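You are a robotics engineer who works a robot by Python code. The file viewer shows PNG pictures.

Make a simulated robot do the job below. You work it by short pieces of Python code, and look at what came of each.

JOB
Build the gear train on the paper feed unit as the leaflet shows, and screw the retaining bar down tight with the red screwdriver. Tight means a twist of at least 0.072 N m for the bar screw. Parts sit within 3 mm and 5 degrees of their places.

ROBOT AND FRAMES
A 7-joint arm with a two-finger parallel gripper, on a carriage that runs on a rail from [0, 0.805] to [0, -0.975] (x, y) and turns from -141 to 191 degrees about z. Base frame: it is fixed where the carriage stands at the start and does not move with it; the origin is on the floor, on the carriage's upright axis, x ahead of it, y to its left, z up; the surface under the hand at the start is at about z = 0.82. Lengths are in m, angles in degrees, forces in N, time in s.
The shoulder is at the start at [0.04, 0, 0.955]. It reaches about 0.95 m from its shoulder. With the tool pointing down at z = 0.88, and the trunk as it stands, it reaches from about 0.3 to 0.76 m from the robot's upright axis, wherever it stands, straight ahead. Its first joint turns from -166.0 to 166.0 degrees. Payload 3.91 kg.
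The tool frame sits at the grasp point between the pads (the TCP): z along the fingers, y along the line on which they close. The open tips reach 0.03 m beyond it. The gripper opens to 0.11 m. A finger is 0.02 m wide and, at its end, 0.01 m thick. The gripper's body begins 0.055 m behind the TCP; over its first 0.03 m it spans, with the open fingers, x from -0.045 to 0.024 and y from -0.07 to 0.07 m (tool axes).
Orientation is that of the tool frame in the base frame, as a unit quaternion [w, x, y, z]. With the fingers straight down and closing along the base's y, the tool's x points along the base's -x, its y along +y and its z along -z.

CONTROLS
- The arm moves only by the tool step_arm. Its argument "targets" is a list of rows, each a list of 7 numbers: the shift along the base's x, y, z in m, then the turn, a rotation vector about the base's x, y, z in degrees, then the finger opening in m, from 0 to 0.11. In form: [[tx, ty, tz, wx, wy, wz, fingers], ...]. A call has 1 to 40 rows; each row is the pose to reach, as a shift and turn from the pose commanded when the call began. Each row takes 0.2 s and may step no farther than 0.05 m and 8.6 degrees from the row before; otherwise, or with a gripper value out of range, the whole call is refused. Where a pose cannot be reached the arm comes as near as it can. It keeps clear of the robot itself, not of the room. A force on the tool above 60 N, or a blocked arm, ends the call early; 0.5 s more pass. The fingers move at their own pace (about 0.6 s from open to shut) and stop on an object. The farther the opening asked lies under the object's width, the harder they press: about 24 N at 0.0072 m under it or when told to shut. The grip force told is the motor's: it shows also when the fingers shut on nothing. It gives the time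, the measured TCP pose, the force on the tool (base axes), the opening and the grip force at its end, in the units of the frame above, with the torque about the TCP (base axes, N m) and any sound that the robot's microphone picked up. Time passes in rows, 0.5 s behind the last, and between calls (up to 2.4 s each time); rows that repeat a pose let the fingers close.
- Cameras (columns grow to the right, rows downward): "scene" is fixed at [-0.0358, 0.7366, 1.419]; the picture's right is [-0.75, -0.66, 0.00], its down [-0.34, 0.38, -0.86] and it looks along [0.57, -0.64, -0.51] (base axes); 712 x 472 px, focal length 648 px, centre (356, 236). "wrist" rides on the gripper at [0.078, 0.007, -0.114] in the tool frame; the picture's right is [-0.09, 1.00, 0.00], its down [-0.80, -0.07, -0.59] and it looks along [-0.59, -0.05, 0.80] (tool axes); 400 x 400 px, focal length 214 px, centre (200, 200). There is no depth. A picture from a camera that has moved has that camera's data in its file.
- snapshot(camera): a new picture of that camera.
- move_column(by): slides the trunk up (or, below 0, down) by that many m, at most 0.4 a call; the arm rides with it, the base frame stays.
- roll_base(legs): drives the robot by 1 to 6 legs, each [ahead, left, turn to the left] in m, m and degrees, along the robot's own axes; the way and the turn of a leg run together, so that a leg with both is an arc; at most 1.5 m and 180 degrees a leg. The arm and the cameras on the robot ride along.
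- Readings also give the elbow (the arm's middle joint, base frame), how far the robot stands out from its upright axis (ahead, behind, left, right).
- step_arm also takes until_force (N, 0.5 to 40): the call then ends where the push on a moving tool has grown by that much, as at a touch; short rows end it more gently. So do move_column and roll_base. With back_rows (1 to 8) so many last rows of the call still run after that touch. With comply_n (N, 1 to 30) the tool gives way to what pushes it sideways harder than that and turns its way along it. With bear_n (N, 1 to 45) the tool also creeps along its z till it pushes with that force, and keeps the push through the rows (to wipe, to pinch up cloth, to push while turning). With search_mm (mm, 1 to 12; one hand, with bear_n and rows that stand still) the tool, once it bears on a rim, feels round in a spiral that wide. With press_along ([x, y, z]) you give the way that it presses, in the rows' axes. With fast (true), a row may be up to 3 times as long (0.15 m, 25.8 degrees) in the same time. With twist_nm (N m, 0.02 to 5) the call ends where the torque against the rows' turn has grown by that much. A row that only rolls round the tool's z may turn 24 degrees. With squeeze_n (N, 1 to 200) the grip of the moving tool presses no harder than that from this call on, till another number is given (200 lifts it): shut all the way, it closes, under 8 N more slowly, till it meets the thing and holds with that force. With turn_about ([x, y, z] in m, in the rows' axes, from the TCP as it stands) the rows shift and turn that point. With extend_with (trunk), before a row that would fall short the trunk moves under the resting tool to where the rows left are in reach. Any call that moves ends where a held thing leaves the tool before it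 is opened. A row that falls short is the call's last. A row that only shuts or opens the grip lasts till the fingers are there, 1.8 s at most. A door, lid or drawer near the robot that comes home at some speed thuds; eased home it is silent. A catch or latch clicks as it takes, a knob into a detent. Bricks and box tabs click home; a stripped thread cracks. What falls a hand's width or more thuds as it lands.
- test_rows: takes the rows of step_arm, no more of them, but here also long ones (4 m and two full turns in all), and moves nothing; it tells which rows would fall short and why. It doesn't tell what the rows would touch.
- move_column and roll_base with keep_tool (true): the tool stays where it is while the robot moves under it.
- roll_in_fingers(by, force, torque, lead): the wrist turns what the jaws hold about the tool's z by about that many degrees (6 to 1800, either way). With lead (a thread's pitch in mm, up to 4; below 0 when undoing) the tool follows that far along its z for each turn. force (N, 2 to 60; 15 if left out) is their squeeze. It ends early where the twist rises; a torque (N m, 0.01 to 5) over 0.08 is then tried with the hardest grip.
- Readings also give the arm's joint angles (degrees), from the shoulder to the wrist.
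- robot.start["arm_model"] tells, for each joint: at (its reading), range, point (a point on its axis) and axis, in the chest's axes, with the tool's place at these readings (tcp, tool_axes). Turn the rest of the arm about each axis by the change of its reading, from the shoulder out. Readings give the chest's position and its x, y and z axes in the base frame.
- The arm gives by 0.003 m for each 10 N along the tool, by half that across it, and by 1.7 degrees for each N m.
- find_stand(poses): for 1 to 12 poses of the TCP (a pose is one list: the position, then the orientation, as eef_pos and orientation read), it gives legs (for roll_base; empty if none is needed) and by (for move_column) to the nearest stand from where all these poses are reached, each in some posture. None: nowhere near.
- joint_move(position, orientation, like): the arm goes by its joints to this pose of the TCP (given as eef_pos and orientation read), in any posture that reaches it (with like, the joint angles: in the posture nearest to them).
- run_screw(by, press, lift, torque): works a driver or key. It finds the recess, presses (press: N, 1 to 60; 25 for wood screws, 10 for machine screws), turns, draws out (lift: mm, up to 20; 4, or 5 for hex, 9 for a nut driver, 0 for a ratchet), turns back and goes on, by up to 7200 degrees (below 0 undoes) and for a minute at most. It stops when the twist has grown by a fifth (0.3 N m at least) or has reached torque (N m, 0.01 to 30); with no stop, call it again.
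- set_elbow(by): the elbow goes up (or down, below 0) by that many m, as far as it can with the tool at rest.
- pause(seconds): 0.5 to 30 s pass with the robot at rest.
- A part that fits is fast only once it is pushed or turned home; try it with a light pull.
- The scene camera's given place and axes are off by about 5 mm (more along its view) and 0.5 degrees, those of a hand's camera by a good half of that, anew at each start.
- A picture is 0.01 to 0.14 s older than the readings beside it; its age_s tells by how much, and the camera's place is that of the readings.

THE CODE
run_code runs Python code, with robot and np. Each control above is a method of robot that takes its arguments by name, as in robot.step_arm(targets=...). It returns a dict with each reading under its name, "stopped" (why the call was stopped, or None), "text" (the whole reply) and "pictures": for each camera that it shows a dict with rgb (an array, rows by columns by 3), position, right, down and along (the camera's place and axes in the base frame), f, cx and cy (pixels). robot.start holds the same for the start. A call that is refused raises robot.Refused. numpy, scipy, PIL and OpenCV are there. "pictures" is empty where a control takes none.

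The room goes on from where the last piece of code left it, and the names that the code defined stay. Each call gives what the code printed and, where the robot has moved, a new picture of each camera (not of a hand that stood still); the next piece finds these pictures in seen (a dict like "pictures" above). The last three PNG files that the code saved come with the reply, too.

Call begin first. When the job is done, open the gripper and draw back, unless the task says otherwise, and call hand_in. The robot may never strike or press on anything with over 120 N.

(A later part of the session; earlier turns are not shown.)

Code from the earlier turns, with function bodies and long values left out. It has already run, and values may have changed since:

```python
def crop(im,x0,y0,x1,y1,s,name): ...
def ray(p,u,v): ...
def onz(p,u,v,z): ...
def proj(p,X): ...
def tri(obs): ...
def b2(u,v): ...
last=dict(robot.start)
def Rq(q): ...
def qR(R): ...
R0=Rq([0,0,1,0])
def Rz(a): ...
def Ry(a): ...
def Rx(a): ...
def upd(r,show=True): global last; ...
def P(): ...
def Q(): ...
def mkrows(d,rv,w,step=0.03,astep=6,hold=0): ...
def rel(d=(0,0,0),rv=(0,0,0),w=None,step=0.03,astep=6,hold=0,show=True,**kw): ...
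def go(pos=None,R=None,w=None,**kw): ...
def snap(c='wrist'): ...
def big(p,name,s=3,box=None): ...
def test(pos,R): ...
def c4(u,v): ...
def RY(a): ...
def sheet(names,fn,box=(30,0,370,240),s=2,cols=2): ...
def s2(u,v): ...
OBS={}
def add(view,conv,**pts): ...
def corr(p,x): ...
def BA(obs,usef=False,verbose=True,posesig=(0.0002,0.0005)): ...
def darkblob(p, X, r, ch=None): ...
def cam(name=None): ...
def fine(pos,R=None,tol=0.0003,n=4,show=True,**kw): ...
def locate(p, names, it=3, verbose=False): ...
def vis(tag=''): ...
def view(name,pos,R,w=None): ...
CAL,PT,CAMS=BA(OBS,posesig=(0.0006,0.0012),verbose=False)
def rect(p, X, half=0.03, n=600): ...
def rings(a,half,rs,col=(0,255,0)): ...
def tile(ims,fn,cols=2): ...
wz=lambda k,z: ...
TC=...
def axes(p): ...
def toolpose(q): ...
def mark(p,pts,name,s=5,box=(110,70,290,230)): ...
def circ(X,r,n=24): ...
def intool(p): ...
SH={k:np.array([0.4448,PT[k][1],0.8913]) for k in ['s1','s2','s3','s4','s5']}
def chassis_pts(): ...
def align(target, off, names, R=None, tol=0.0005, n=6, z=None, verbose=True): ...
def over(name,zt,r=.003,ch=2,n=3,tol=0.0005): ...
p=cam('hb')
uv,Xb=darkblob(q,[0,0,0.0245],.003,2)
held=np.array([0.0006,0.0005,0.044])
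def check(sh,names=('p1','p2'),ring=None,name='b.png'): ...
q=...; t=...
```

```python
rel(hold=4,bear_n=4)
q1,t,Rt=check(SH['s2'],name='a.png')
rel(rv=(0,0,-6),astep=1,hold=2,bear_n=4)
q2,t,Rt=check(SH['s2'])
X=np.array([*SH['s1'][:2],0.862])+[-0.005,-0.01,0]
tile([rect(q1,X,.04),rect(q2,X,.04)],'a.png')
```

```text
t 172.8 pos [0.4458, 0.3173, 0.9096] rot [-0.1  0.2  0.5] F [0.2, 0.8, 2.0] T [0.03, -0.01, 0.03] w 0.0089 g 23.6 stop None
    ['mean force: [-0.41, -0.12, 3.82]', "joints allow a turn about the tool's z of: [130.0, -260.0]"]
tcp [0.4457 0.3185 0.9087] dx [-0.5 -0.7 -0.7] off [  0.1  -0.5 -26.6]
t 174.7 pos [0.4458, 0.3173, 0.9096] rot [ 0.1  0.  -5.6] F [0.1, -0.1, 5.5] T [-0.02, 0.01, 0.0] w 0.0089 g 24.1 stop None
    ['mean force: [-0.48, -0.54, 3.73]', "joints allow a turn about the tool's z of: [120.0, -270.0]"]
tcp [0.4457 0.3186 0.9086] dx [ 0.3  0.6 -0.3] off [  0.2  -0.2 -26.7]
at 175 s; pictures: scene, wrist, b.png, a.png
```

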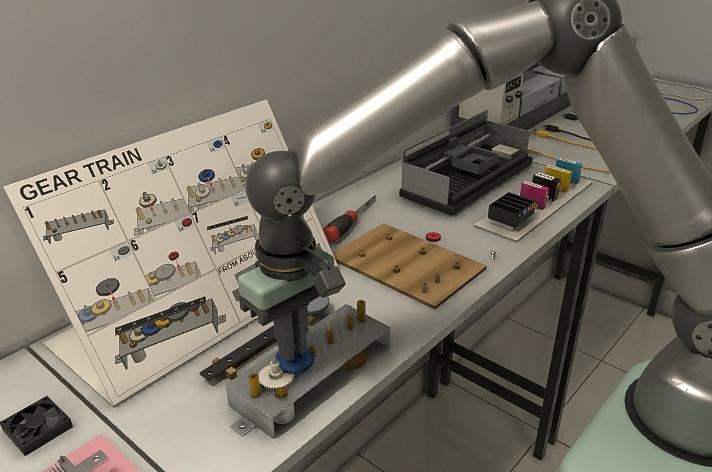

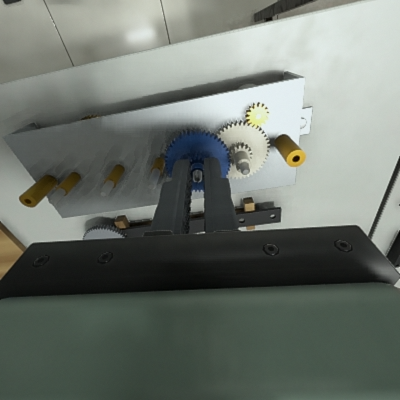

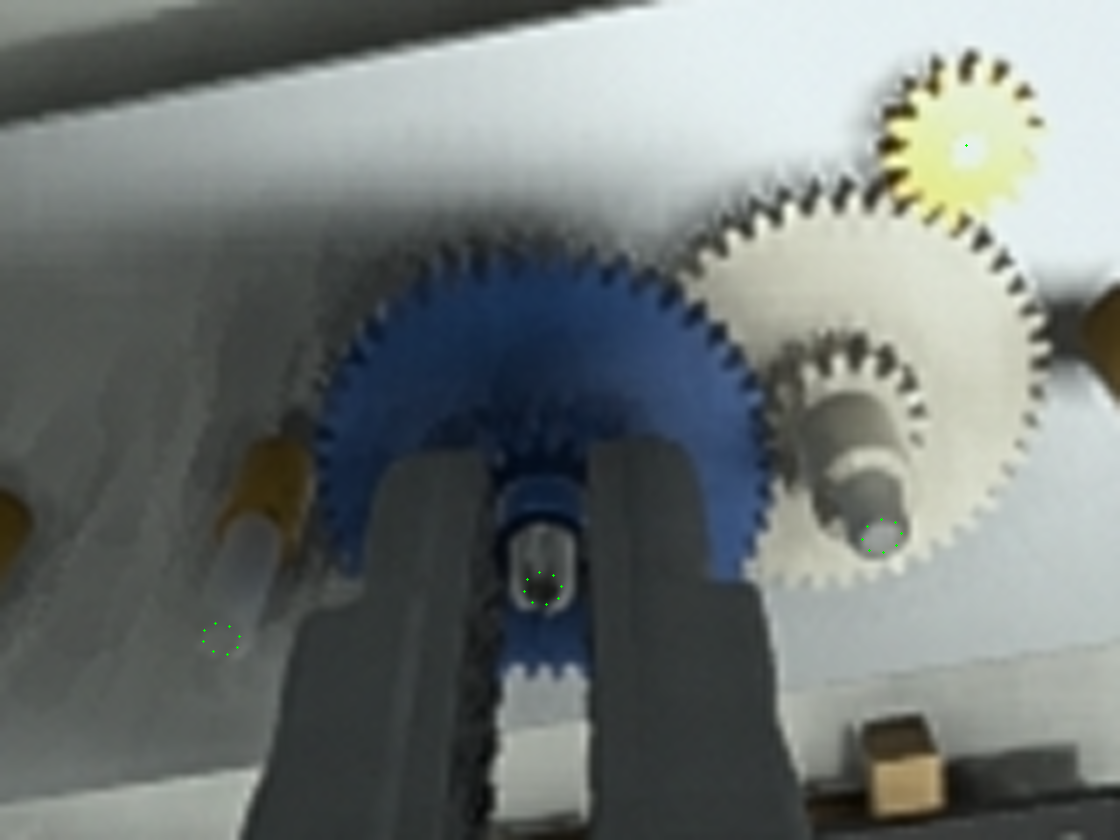

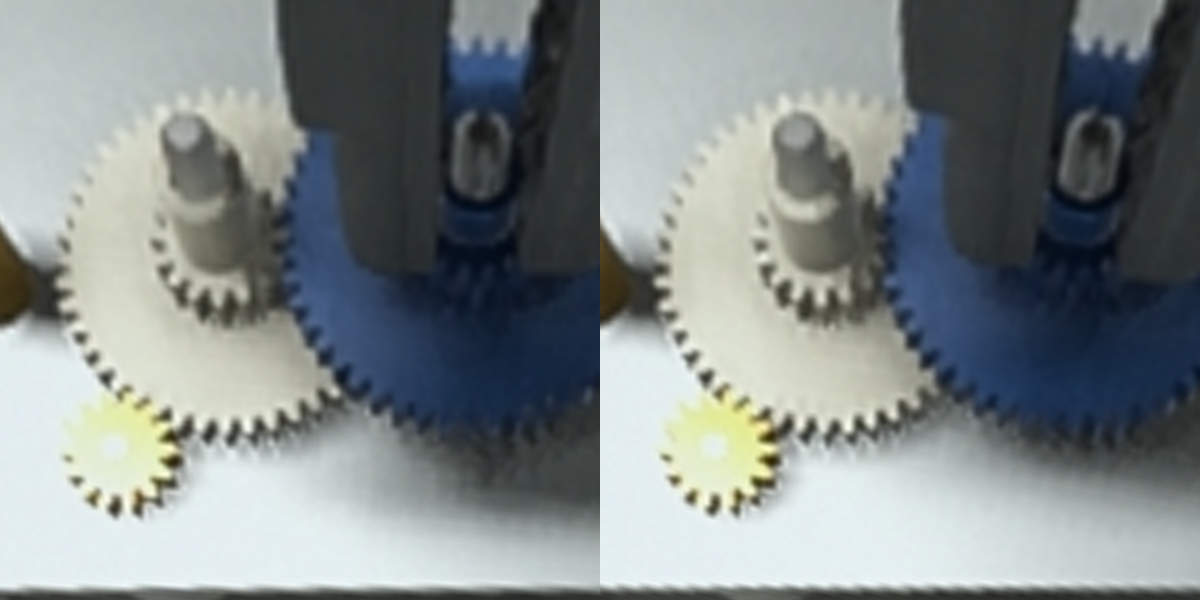

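```python
rel(w=0.02,hold=2)
rel([0,0,0.04],step=0.01,show=False)
go([0.42,0.30,0.99],RY(0),w=0.08,show=False)
go([0.35,0.30,0.97],Ry(-55)*R0,show=False)
go([0.35,0.29,0.895],Ry(-55)*R0)
p=cam('u5');big(p,'a.png',7,(110,110,290,220))
print(last['joint angles'])
```

```text
t 175.8 pos [0.4458, 0.3173, 0.9096] rot [ 0.1  0.  -5.6] F [0.4, 0.7, -0.2] T [0.0, 0.01, 0.01] w 0.0197 g 0.1 stop None
    ['mean force: [-0.14, 0.15, 0.16]', "joints allow a turn about the tool's z of: [120.0, -270.0]"]
t 181.7 pos [0.3509, 0.2888, 0.8923] rot [  0.1 -54.8   0.1] F [0.2, 0.2, -0.4] T [-0.02, -0.02, -0.01] w 0.0802 g 0.1 stop None
    ["joints allow a turn about the tool's z of: [30.0, -310.0]"]
[-19.0, 19.8, 49.1, 139.4, -98.0, 61.6, 144.3]
at 182 s; pictures: scene, wrist, a.png
```

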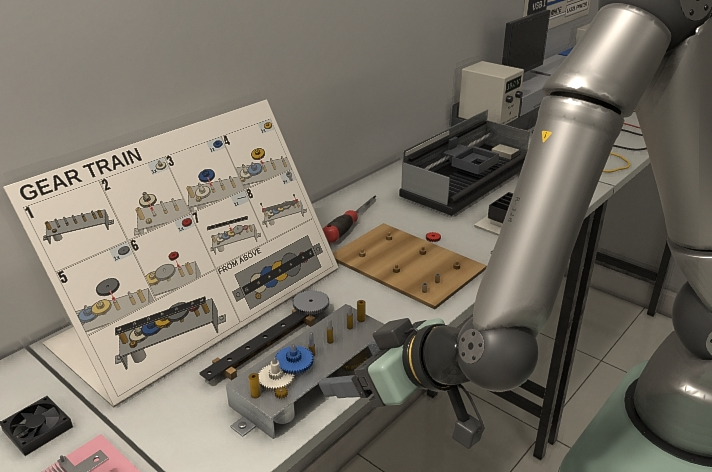

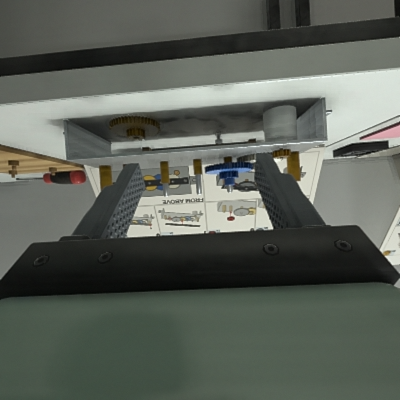

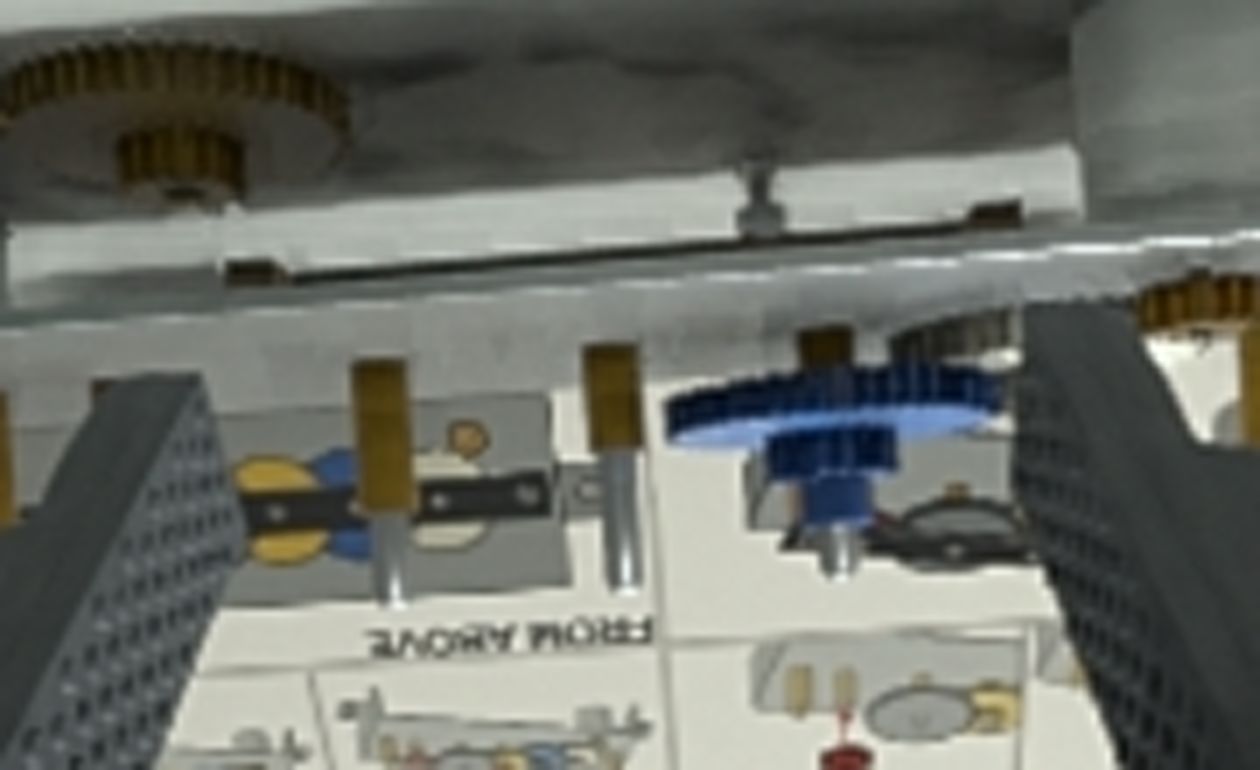

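```python
def c7(u,v): return (110+(u+.5)/7-.5,110+(v+.5)/7-.5)
add('u5',c7,yel=(181,193),scr2=(761,218),s4=(394,604),s3=(625,592),s2=(840,576))
add('u1',c4,yel=(476,599));add('u2',c4,yel=(611,579));add('u3',c4,yel=(288,591));add('u4',c4,yel=(253,630))
CAL2,PT2,CAMS=BA(OBS,posesig=(0.0006,0.0012),verbose=False)
print(CAL2,PT2['yel'],PT2['scr2'])
PT['yel']=PT2['yel'];PT['scr2']=PT2['scr2']
print('edge',onz(CAMS['b'],*c4(160,98),0.8195),onz(CAMS['b'],*c4(1000,12),0.8195),onz(CAMS['c'],*c4(100,82),0.8195))
ims=[mark(CAMS[n],circ([*PT['yel'][:2],0.8255],.0225,40)+circ([*PT['yel'][:2],0.8195],.0225,40)+circ(PT['yel'],.008,16),None,8,b) for n,b in [('u1',(110,115,190,165)),('u2',(145,110,225,160)),('u5',(95,105,175,155)),('u3',(62,115,142,165))]]
tile(ims,'a.png')
Ty=Ry(-78)*R0
test([0.403,0.228,0.837],Ty)
test([0.345,0.228,0.85],Ty)
```

```text
[ 0.0026 -0.0012  0.0076  0.002  -0.0023 -0.0066  0.    ] [0.4311 0.229  0.8311] [0.4793 0.3127 0.8287]
edge [0.3702 0.1932 0.8195] [0.3708 0.3772 0.8195] [0.3704 0.0412 0.8195]
every row is in reach
would fall short: row 2, 3 (row 2: joint 4 at its end (1 is at the shoulder); short by 0.01 m and 3.0 degrees; the last pose is in reach with the trunk moved by -0.2 m; with extend_with the robot looks for a place from which the rows are in reach)
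at 182 s; pictures: scene, wrist, a.png
```

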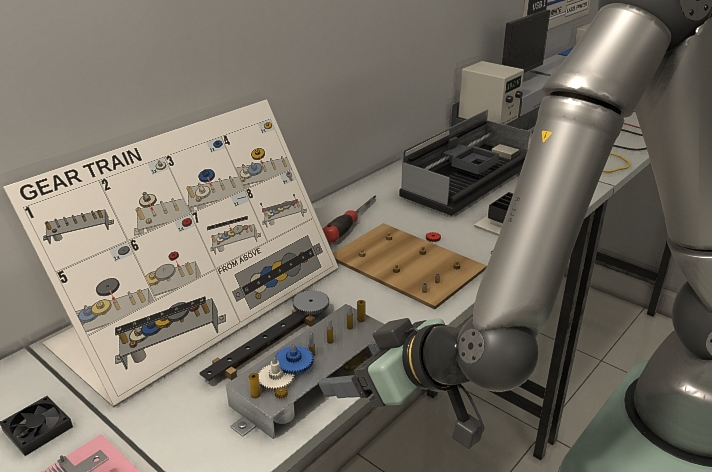

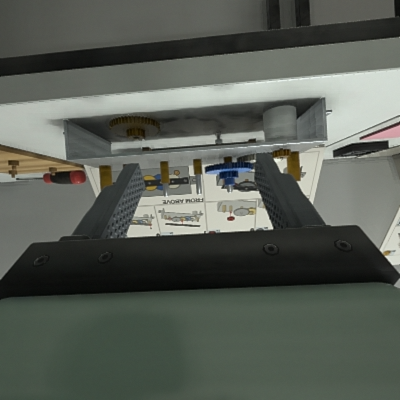

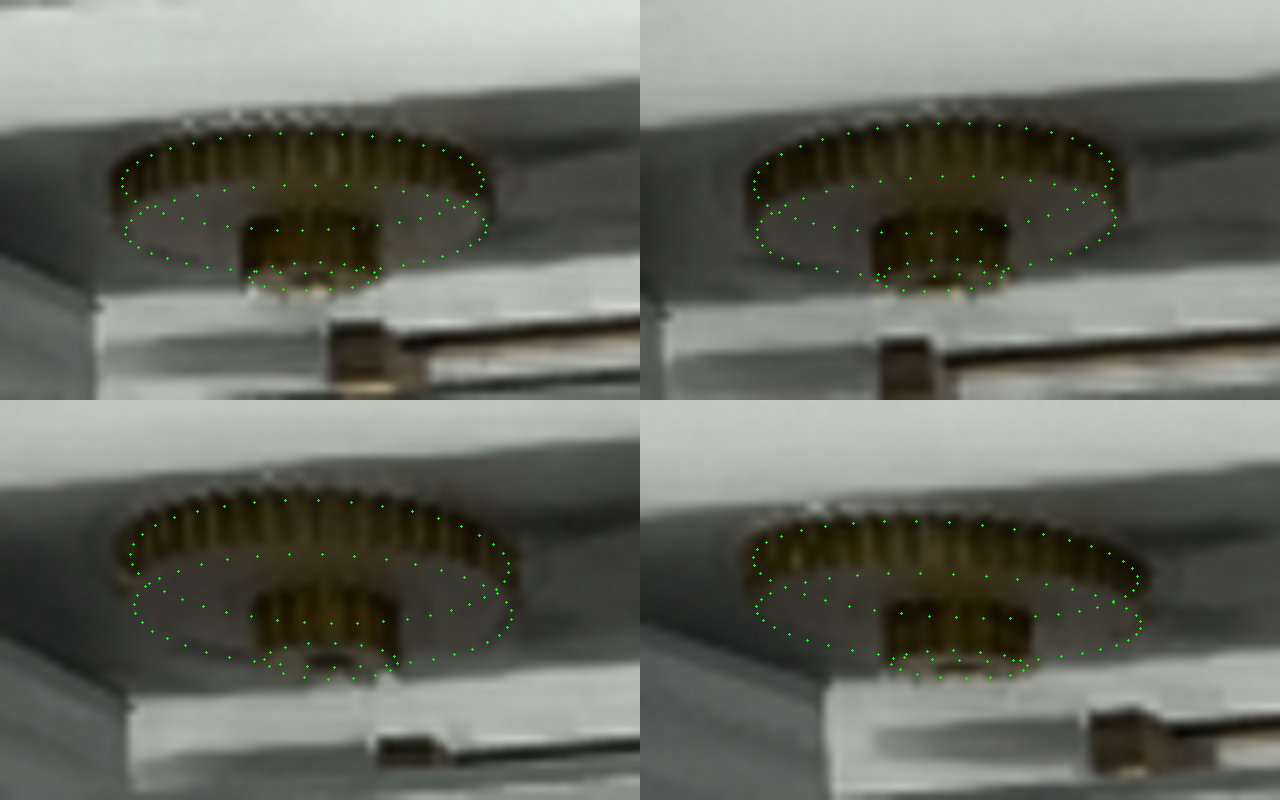

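```python
r=upd(robot.roll_base(legs=[[0,-0.2,0]]));print(r['robot x, y, heading'],r['joint angles'])
Ty=Ry(-78)*R0
test([0.34,0.229,0.875],Ty)
test([0.34,0.229,0.84],Ty)
test([0.41,0.229,0.838],Ty)
test([0.34,0.11,0.85],Ty)
```

```text
t 183.4 pos [0.3522, 0.0925, 0.8942] rot [ -0.2 -54.8  -0.6] F [0.8, -0.6, 0.8] T [0.0, -0.01, -0.02] w 0.0802 g 0.1 stop None
[0.0006, -0.197, -0.4] [-19.1, 19.8, 49.1, 139.0, -97.5, 61.8, 144.2]
every row is in reach
every row is in reach
every row is in reach
every row is in reach
at 183 s; pictures: scene, wrist
```

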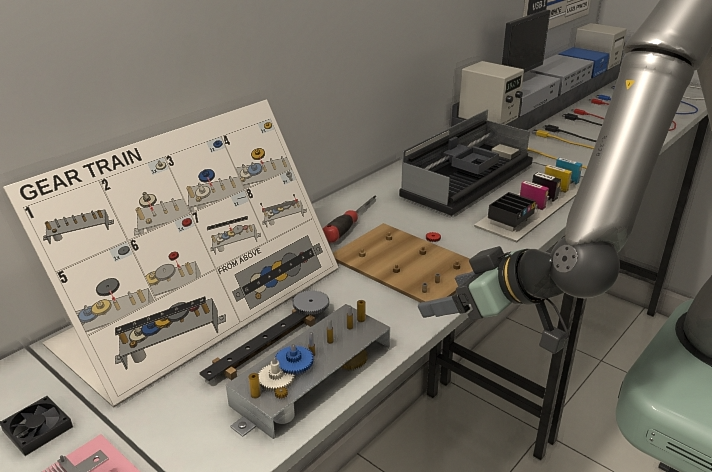

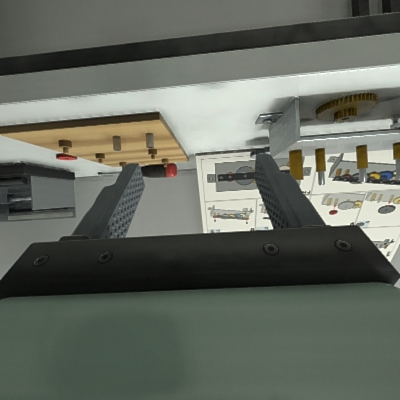

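```python
Ty=Ry(-82)*R0
go([0.345,0.229,0.885],Ty,w=0.062)
go([0.358,0.229,0.845],Ty,step=0.01)
go([0.358,0.229,0.843],Ty,step=0.01)
rel([0,0,-0.014],step=0.001,until_force=3)
p=cam('y0');mark(p,chassis_pts()+circ(PT['yel'],.008,16)+[PT['Ab'],PT['Cb']],'a.png',4,(30,60,370,240))
big(snap('scene'),'b.png',6,(300,290,450,410))
```

```text
t 184.9 pos [0.343, 0.2302, 0.8832] rot [ -0.3 -82.3  -0.3] F [0.2, 0.7, -0.4] T [0.0, -0.03, -0.01] w 0.0619 g 0.1 stop None
    ["joints allow a turn about the tool's z of: [30.0, -330.0]"]
t 186.2 pos [0.3582, 0.2282, 0.848] rot [  0.2 -81.6   0.2] F [-0.5, 0.2, 0.5] T [-0.02, -0.03, 0.01] w 0.0619 g 0.0 stop None
    ["joints allow a turn about the tool's z of: [20.0, -330.0]"]
t 186.9 pos [0.3583, 0.2291, 0.8432] rot [ -0.1 -82.   -0.1] F [-0.3, -0.5, 0.3] T [-0.02, 0.02, 0.01] w 0.0619 g 0.1 stop None
    ["joints allow a turn about the tool's z of: [20.0, -330.0]"]
t 189.5 pos [0.3593, 0.2273, 0.8343] rot [  0. -82.   0.] F [0.7, -0.1, 0.0] T [0.01, -0.03, 0.03] w 0.0619 g 0.1 stop stopped in row 11: the force on the tool changed by as much as was asked; the commanded pose now lies on the row's line, as far along as the tool got
    ["joints allow a turn about the tool's z of: [20.0, -330.0]", "stopped in row 11: the force on the tool changed by as much as was asked; the commanded pose now lies on the row's line, as far along as the tool got"]
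at 190 s; pictures: scene, wrist, a.png, b.png
```

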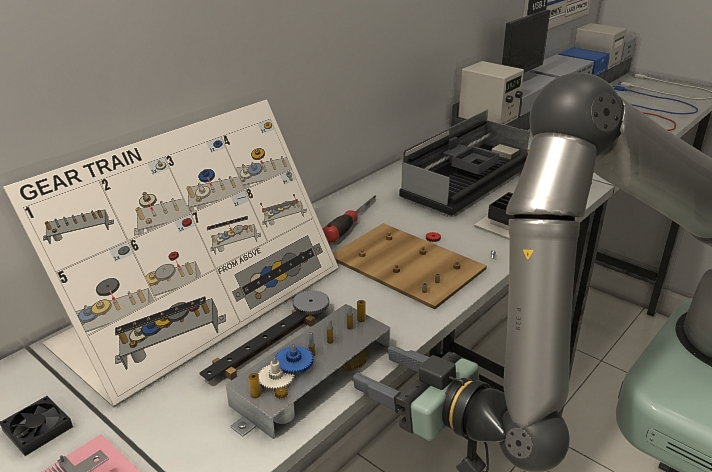

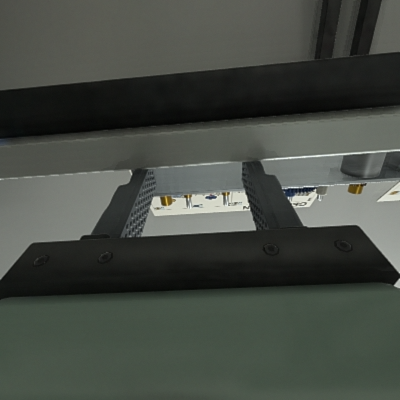

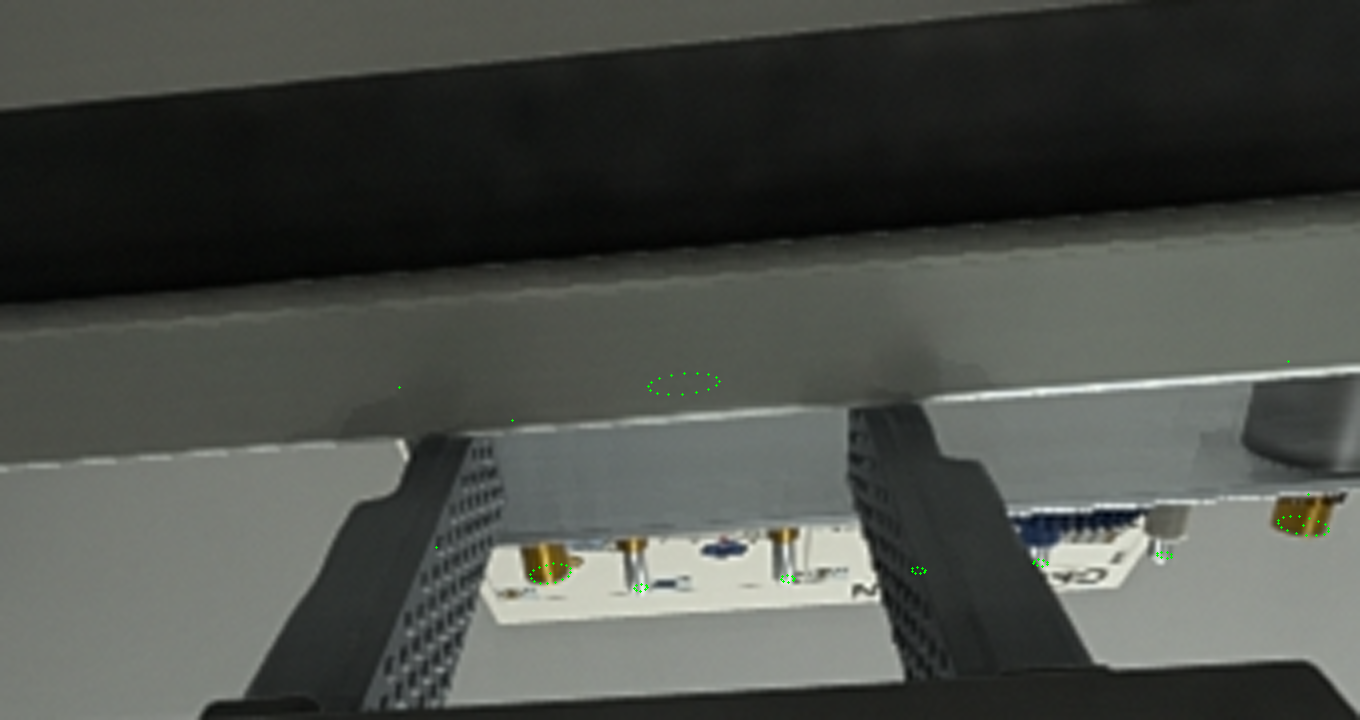

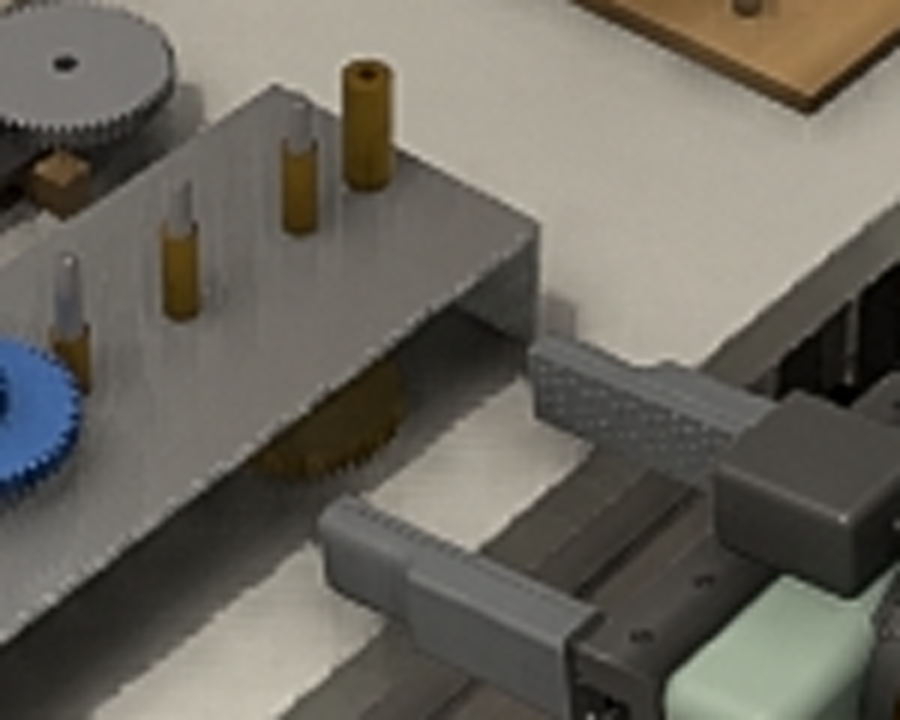

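```python
rel([0,0.001,0.0016],show=True)
rel([0.025,0,0],step=0.003,until_force=4)
rel([0.409-P()[0],0.229-P()[1],0.8355-P()[2]],step=0.003,until_force=4)
big(snap('scene'),'b.png',6,(300,290,450,410))
```

```text
t 190.1 pos [0.3587, 0.2275, 0.8359] rot [  0.  -82.   -0.1] F [0.0, 0.0, -0.8] T [0.02, 0.02, 0.02] w 0.0619 g 0.0 stop None
    ["joints allow a turn about the tool's z of: [20.0, -330.0]"]
t 192.3 pos [0.387, 0.2304, 0.8352] rot [  0. -82.   0.] F [-0.1, 0.6, 0.7] T [0.01, 0.0, -0.03] w 0.0619 g 0.1 stop None
    ["joints allow a turn about the tool's z of: [30.0, -330.0]"]
t 194.3 pos [0.4063, 0.2278, 0.8361] rot [ -0.1 -82.   -0.1] F [0.2, 0.3, 0.2] T [0.01, -0.04, -0.02] w 0.0619 g 0.0 stop None
    ["joints allow a turn about the tool's z of: [30.0, -330.0]"]
at 194 s; pictures: scene, wrist, b.png
```

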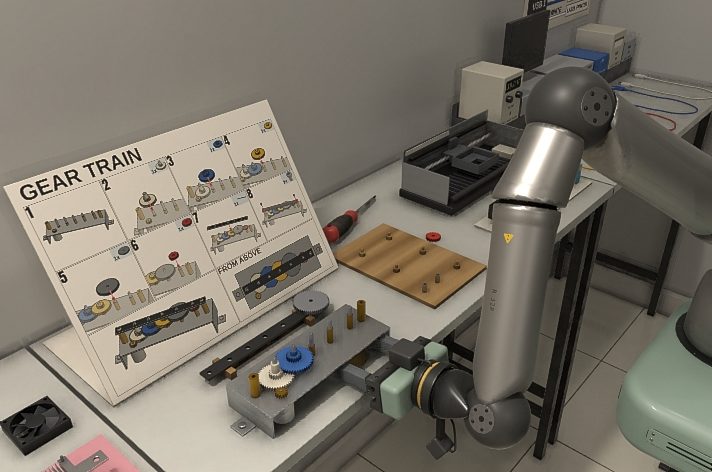

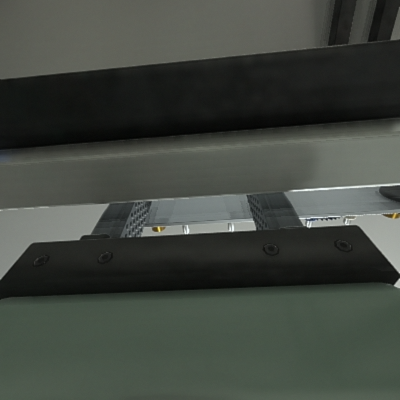

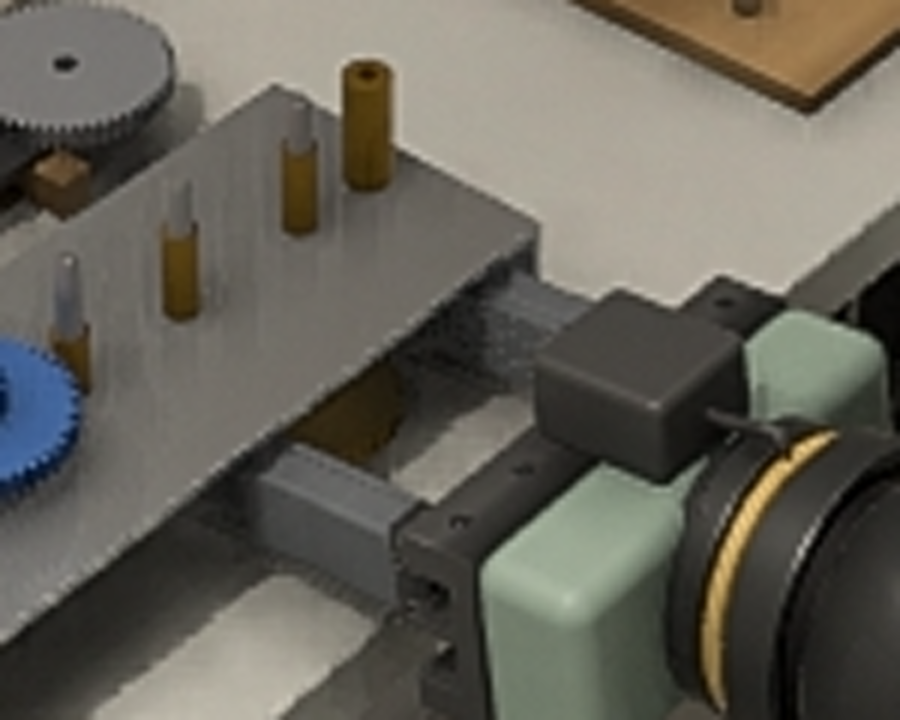

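```python
rel([0.003,0.0007,-0.001],step=0.001,until_force=4)
rel(w=0.0,hold=3,squeeze_n=14)
if last['width']>0.04:
    rel([-0.01,0,0.002],step=0.002,until_force=6)
    rel([-0.025,0,0.0],step=0.003,until_force=6)
big(snap('scene'),'b.png',6,(300,290,450,410))
```

```text
t 195.4 pos [0.4084, 0.2279, 0.834] rot [ -0.1 -82.   -0.1] F [0.6, -0.6, 0.1] T [0.02, 0.01, 0.03] w 0.0619 g 0.0 stop None
    ["joints allow a turn about the tool's z of: [30.0, -330.0]"]
t 197.2 pos [0.4089, 0.2279, 0.8351] rot [ -0.1 -82.   -0.1] F [0.2, 0.6, 0.3] T [-0.01, 0.02, -0.01] w 0.0429 g 14.7 stop None
    ['mean force: [-0.08, -0.05, 0.0]', "joints allow a turn about the tool's z of: [30.0, -330.0]"]
t 198.9 pos [0.3997, 0.2284, 0.8364] rot [ -0.1 -82.   -0.1] F [-0.4, 0.0, 0.3] T [-0.01, 0.01, 0.0] w 0.0429 g 14.0 stop None
    ["joints allow a turn about the tool's z of: [30.0, -330.0]"]
t 201.2 pos [0.3737, 0.2279, 0.837] rot [ -0.1 -82.   -0.1] F [0.5, -1.5, 0.0] T [0.03, -0.01, 0.0] w 0.0429 g 14.7 stop None
    ["joints allow a turn about the tool's z of: [30.0, -330.0]"]
at 201 s; pictures: scene, wrist, b.png
```

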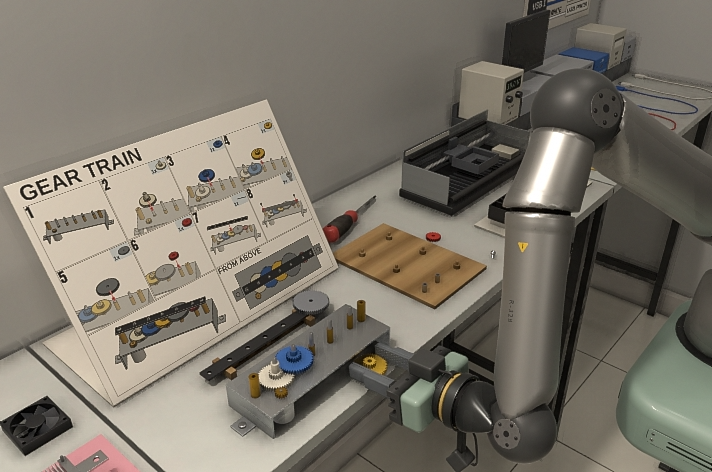

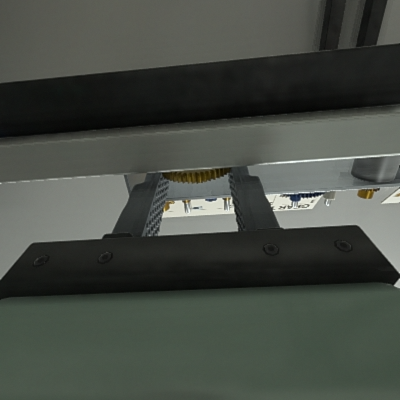

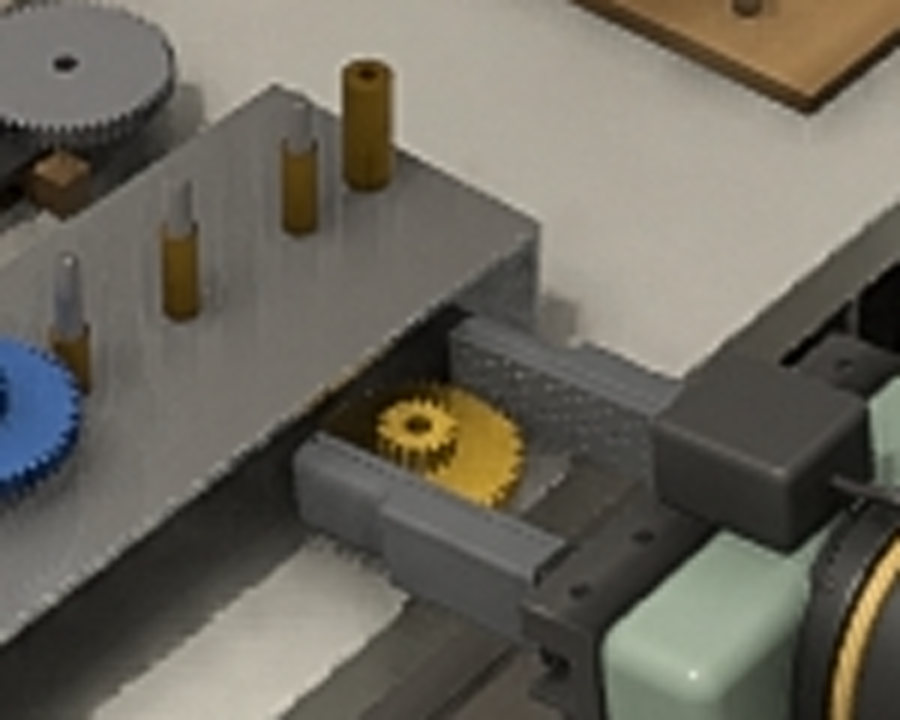

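```python
rel([-0.009,0,0],step=0.003,until_force=6)
rel([0,0,-0.005],step=0.001,until_force=3)
rel(w=0.062,hold=2,squeeze_n=200)
rel([-0.003,0,0.004],step=0.002,show=False)
rel([-0.012,0,0.03],step=0.006,until_force=5)
go([0.34,0.229,0.96],Ty,show=False)
go([0.39,0.20,0.97],RY(0),w=0.034)
print(last['joint angles'])
r=upd(robot.roll_base(legs=[[0,0.2,0]]));print(r['robot x, y, heading'])
go([0.388,0.229,0.93],RY(0))
p=cam('y1');big(p,'a.png',7,(120,80,280,220))
```

```text
t 202.2 pos [0.365, 0.2291, 0.8376] rot [  0. -82.   0.] F [0.4, 0.0, 1.1] T [0.0, 0.03, 0.03] w 0.0429 g 14.9 stop None
    ["joints allow a turn about the tool's z of: [20.0, -330.0]"]
t 203.5 pos [0.3653, 0.2283, 0.8345] rot [  0.  -82.   -0.1] F [-0.9, 0.3, -0.2] T [0.01, -0.02, -0.01] w 0.0429 g 14.6 stop stopped in row 4: the force on the tool changed by as much as was asked; the commanded pose now lies on the row's line, as far along as the tool got
    ["joints allow a turn about the tool's z of: [20.0, -330.0]", "stopped in row 4: the force on the tool changed by as much as was asked; the commanded pose now lies on the row's line, as far along as the tool got"]
t 204.5 pos [0.3653, 0.2283, 0.8345] rot [  0. -82.   0.] F [0.3, 1.0, 0.6] T [-0.02, 0.03, 0.03] w 0.0621 g 0.1 stop None
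    ['mean force: [-0.08, 0.17, 0.18]', "joints allow a turn about the tool's z of: [20.0, -330.0]"]
t 207.3 pos [0.3508, 0.2293, 0.8684] rot [  0. -82.   0.] F [-0.2, 0.8, -0.3] T [0.0, 0.02, 0.01] w 0.0621 g 0.1 stop None
    ["joints allow a turn about the tool's z of: [20.0, -330.0]"]
t 211.9 pos [0.3918, 0.2004, 0.9704] rot [-0.1  0.2  0.1] F [0.6, -1.1, -0.6] T [0.02, -0.01, 0.0] w 0.0338 g 0.0 stop None
    ["joints allow a turn about the tool's z of: [110.0, -270.0]"]
[-5.4, 39.2, 66.5, 90.2, -36.7, 75.3, 76.6]
t 213.6 pos [0.3935, 0.3952, 0.9705] rot [-0.1  0.  -0.2] F [1.1, 0.5, 0.6] T [-0.01, 0.0, 0.03] w 0.0338 g 0.0 stop None
[-0.0013, -0.0034, -0.5]
t 215.3 pos [0.3848, 0.231, 0.9312] rot [ 0.   0.  -0.1] F [0.0, 0.2, -0.4] T [-0.01, -0.02, -0.01] w 0.0338 g 0.1 stop None
    ["joints allow a turn about the tool's z of: [130.0, -270.0]"]
at 215 s; pictures: scene, wrist, a.png
```

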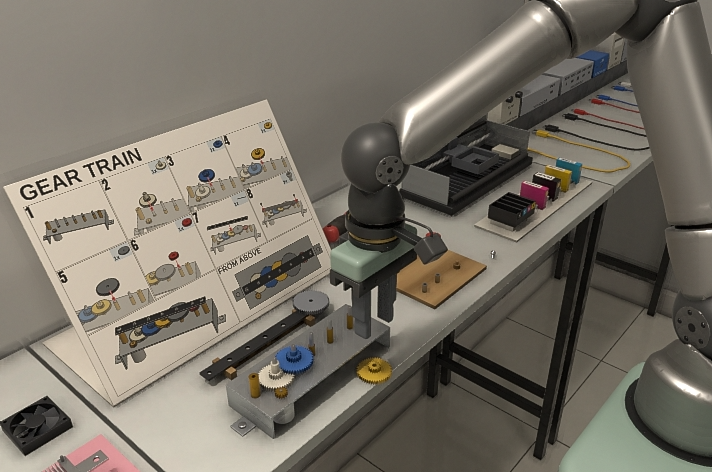

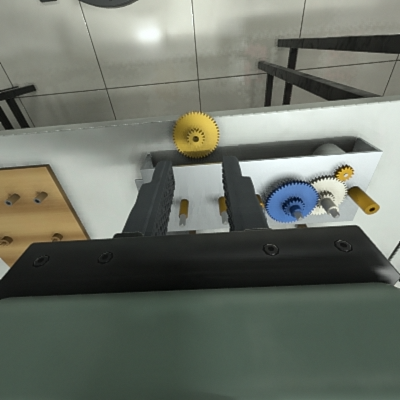

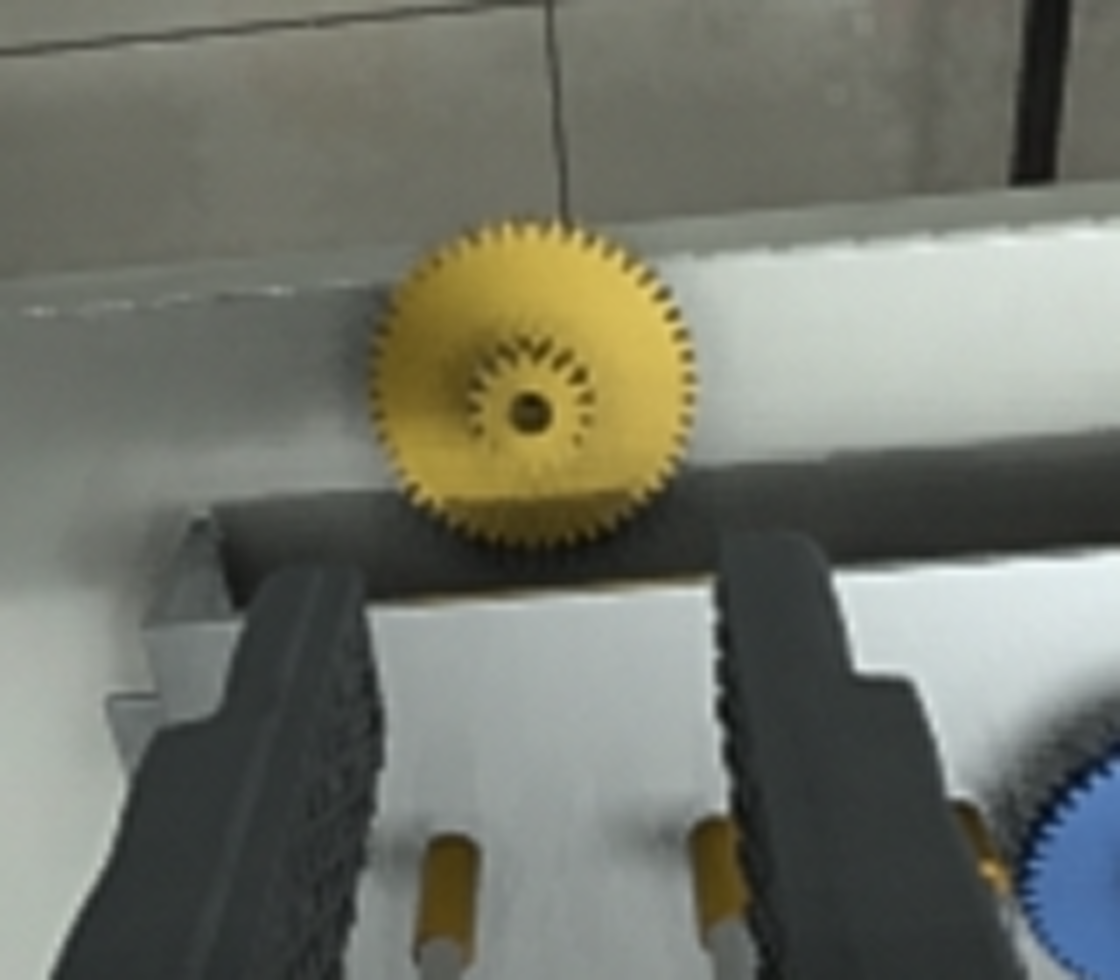

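```python
X=onz(p,120+530.5/7-.5,80+412.5/7-.5,0.832);print(X)
PT['yel']=darkblob(p,X,.003,0)[1];print(PT['yel'])
go([PT['yel'][0],PT['yel'][1],0.895],RY(0),step=0.01,show=False)
p,X,t=over('yel',0.875,ch=0,n=2)
p,X,t=over('yel',0.857,ch=0)
mark(p,circ(X,.008),'a.png',8,(140,100,250,210))
```

```text
[0.3851 0.2294 0.832 ]
[0.3853 0.2292 0.832 ]
[0.386  0.2298 0.832 ] [0.3884 0.2298 0.893 ] [ -2.4  -0.1 -61. ]
[0.3878 0.2281 0.832 ] [0.3875 0.2277 0.877 ] [  0.3   0.3 -45. ]
[0.3878 0.2281 0.832 ] [0.3875 0.2277 0.877 ] [  0.3   0.3 -45. ]
[0.3867 0.2299 0.832 ] [0.3864 0.2283 0.8571] [  0.3   1.5 -25.1]
[0.3868 0.2284 0.832 ] [0.3863 0.2284 0.8579] [  0.5  -0.1 -25.9]
at 221 s; pictures: scene, wrist, a.png
```

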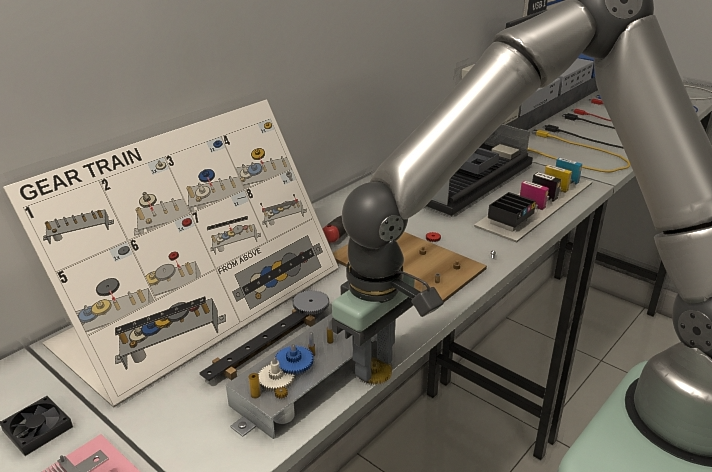

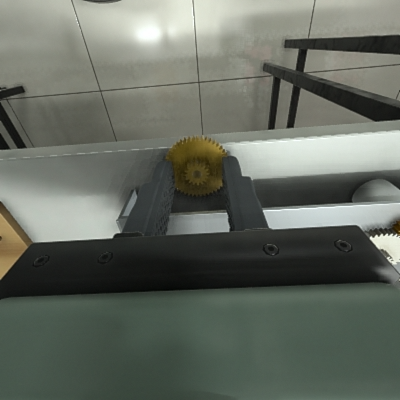

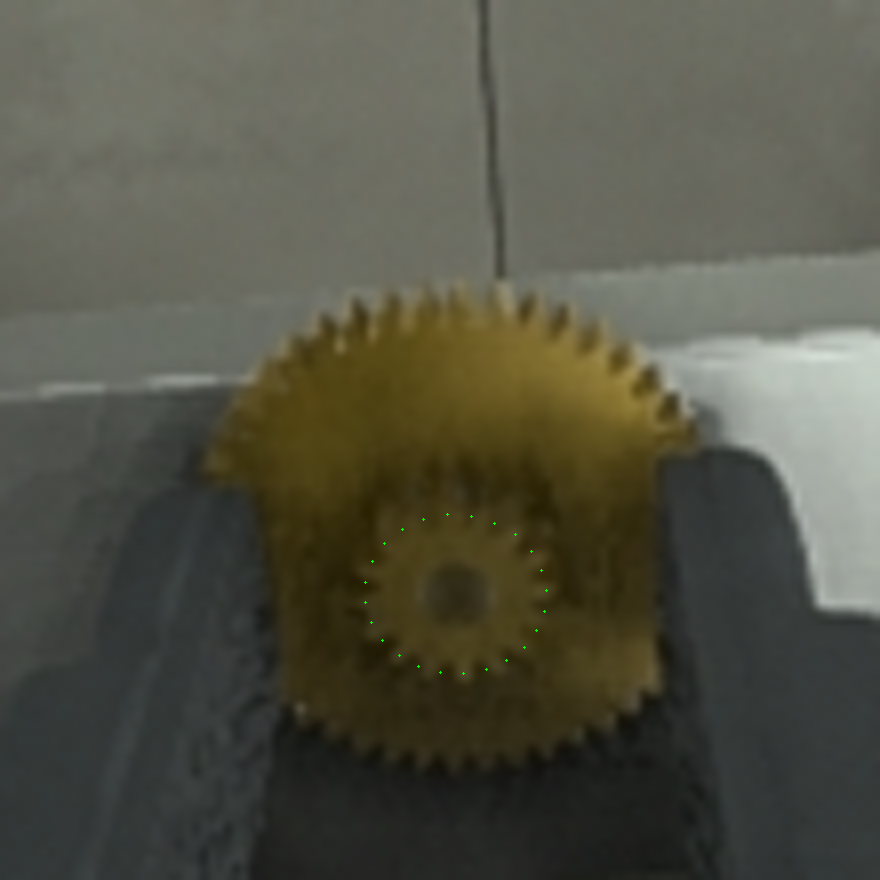

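```python
rel([0,0,-0.004],w=0.028,step=0.001,until_force=2.5)
rel([0,0,0.0008],show=False)
rel(w=0.0,hold=2)
zg=P()[2]
rel([0,0,0.004],step=0.002)
rel([-0.014,0,0.004],step=0.004)
rel([0,0,0.09],step=0.01,until_force=5)
p=cam('hy');q=intool(p)
uv,Xb=darkblob(q,[0,0,0.024],.003,0);print(Xb)
a=mark(q,circ(Xb,.008)+circ([Xb[0],Xb[1],0.031],.023,48),'a.png',8,(140,100,250,210))
```

```text
t 221.7 pos [0.3863, 0.2281, 0.8547] rot [-0.1  0.1  0.2] F [0.0, -0.7, -0.8] T [0.03, -0.01, -0.02] w 0.028 g 0.0 stop stopped in row 3: the force on the tool changed by as much as was asked; the commanded pose now lies on the row's line, as far along as the tool got
    ["joints allow a turn about the tool's z of: [130.0, -270.0]", "stopped in row 3: the force on the tool changed by as much as was asked; the commanded pose now lies on the row's line, as far along as the tool got"]
t 223.2 pos [0.3857, 0.2291, 0.8569] rot [-0.1  0.1  0.2] F [-0.6, 0.1, -0.5] T [0.0, 0.01, 0.02] w 0.014 g 23.9 stop None
    ['mean force: [-0.29, -0.14, 0.13]', "joints allow a turn about the tool's z of: [130.0, -270.0]"]
t 223.9 pos [0.3848, 0.2287, 0.8597] rot [-0.1  0.1  0.2] F [-0.3, -0.1, -0.1] T [-0.01, 0.0, 0.0] w 0.014 g 24.0 stop None
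    ["joints allow a turn about the tool's z of: [130.0, -270.0]"]
t 225.0 pos [0.3731, 0.2283, 0.864] rot [-0.1  0.1  0.2] F [-0.4, 0.7, -0.6] T [-0.03, 0.0, 0.02] w 0.014 g 23.6 stop None
    ["joints allow a turn about the tool's z of: [130.0, -270.0]"]
t 229.4 pos [0.3716, 0.2295, 0.9526] rot [-0.1  0.1  0.2] F [0.0, 0.4, -0.4] T [0.03, 0.0, 0.01] w 0.014 g 24.4 stop None
    ["joints allow a turn about the tool's z of: [130.0, -270.0]"]
[0.0006 0.0038 0.024 ]
at 229 s; pictures: scene, wrist, a.png
```

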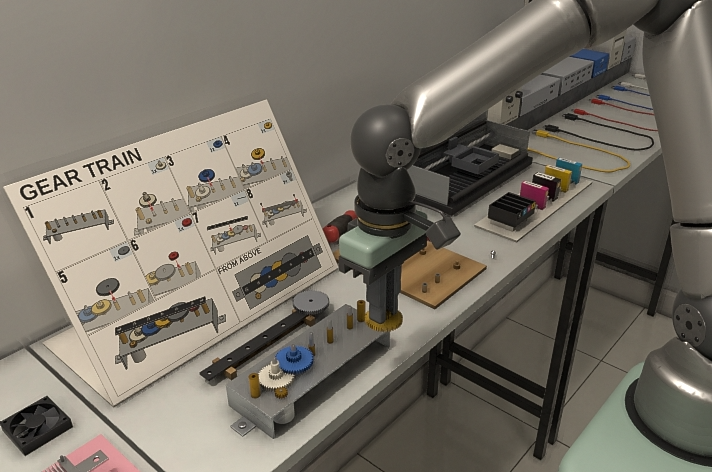

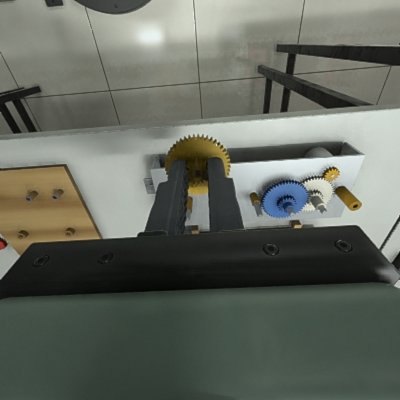

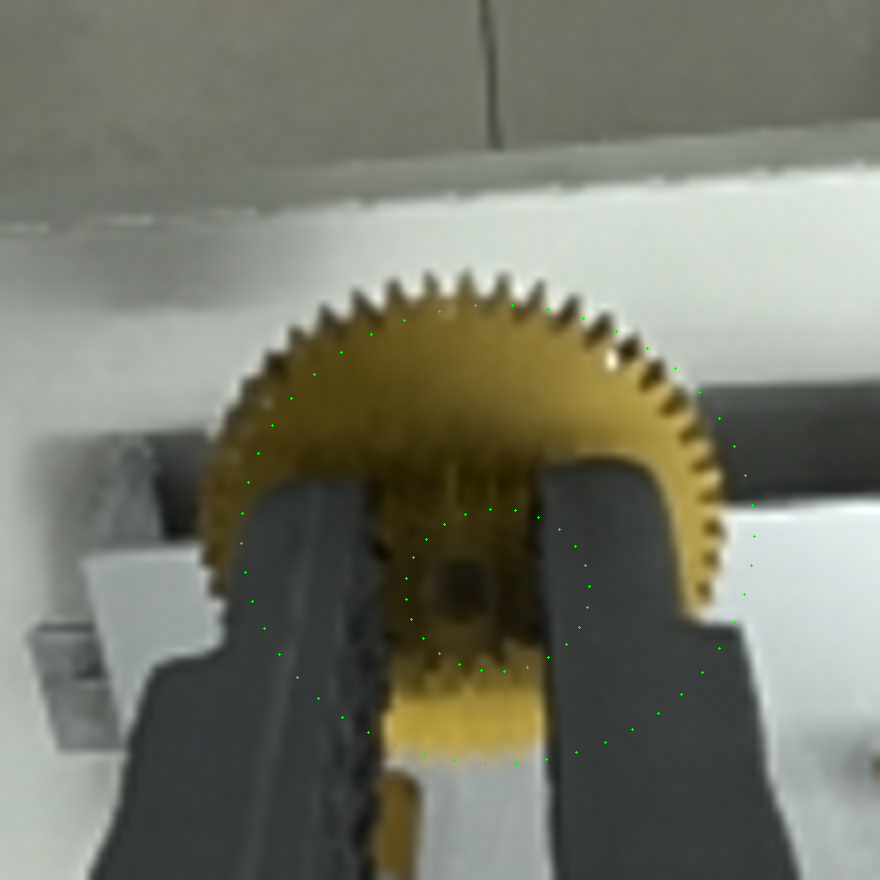

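```python
print(onz(TC,140+460.5/8-.5,100+589.5/8-.5,0.0245))
held=np.array([0.0005,0.0005,0.037])
go([0.445,0.287,0.955],RY(0),show=False)
go([0.445,0.287,0.936],RY(0),step=0.01,show=False)
q,t,Rt=align(SH['s3'],held,['p1','p2'],R=RY(0),z=0.934)
a=mark(q,chassis_pts(),'a.png',4,(30,40,360,230))
```

```text
[0.001  0.0006 0.0245]
0 err mm [ 1.08 -1.76 -0.83] tcp [0.4444 0.2885 0.9348] rot [-0.15 -0.04 -0.14] dx [ 0.1  0.2 -0.7]
1 err mm [ 0.22 -0.71  0.1 ] tcp [0.4452 0.2874 0.9339] rot [-0.15  0.02 -0.18] dx [-0.2  0.7 -0.7]
2 err mm [ 0.15 -0.5   0.06] tcp [0.4452 0.2872 0.9339] rot [-0.16  0.03 -0.18] dx [-0.1  0.5 -0.6]
at 232 s; pictures: scene, wrist, a.png
```

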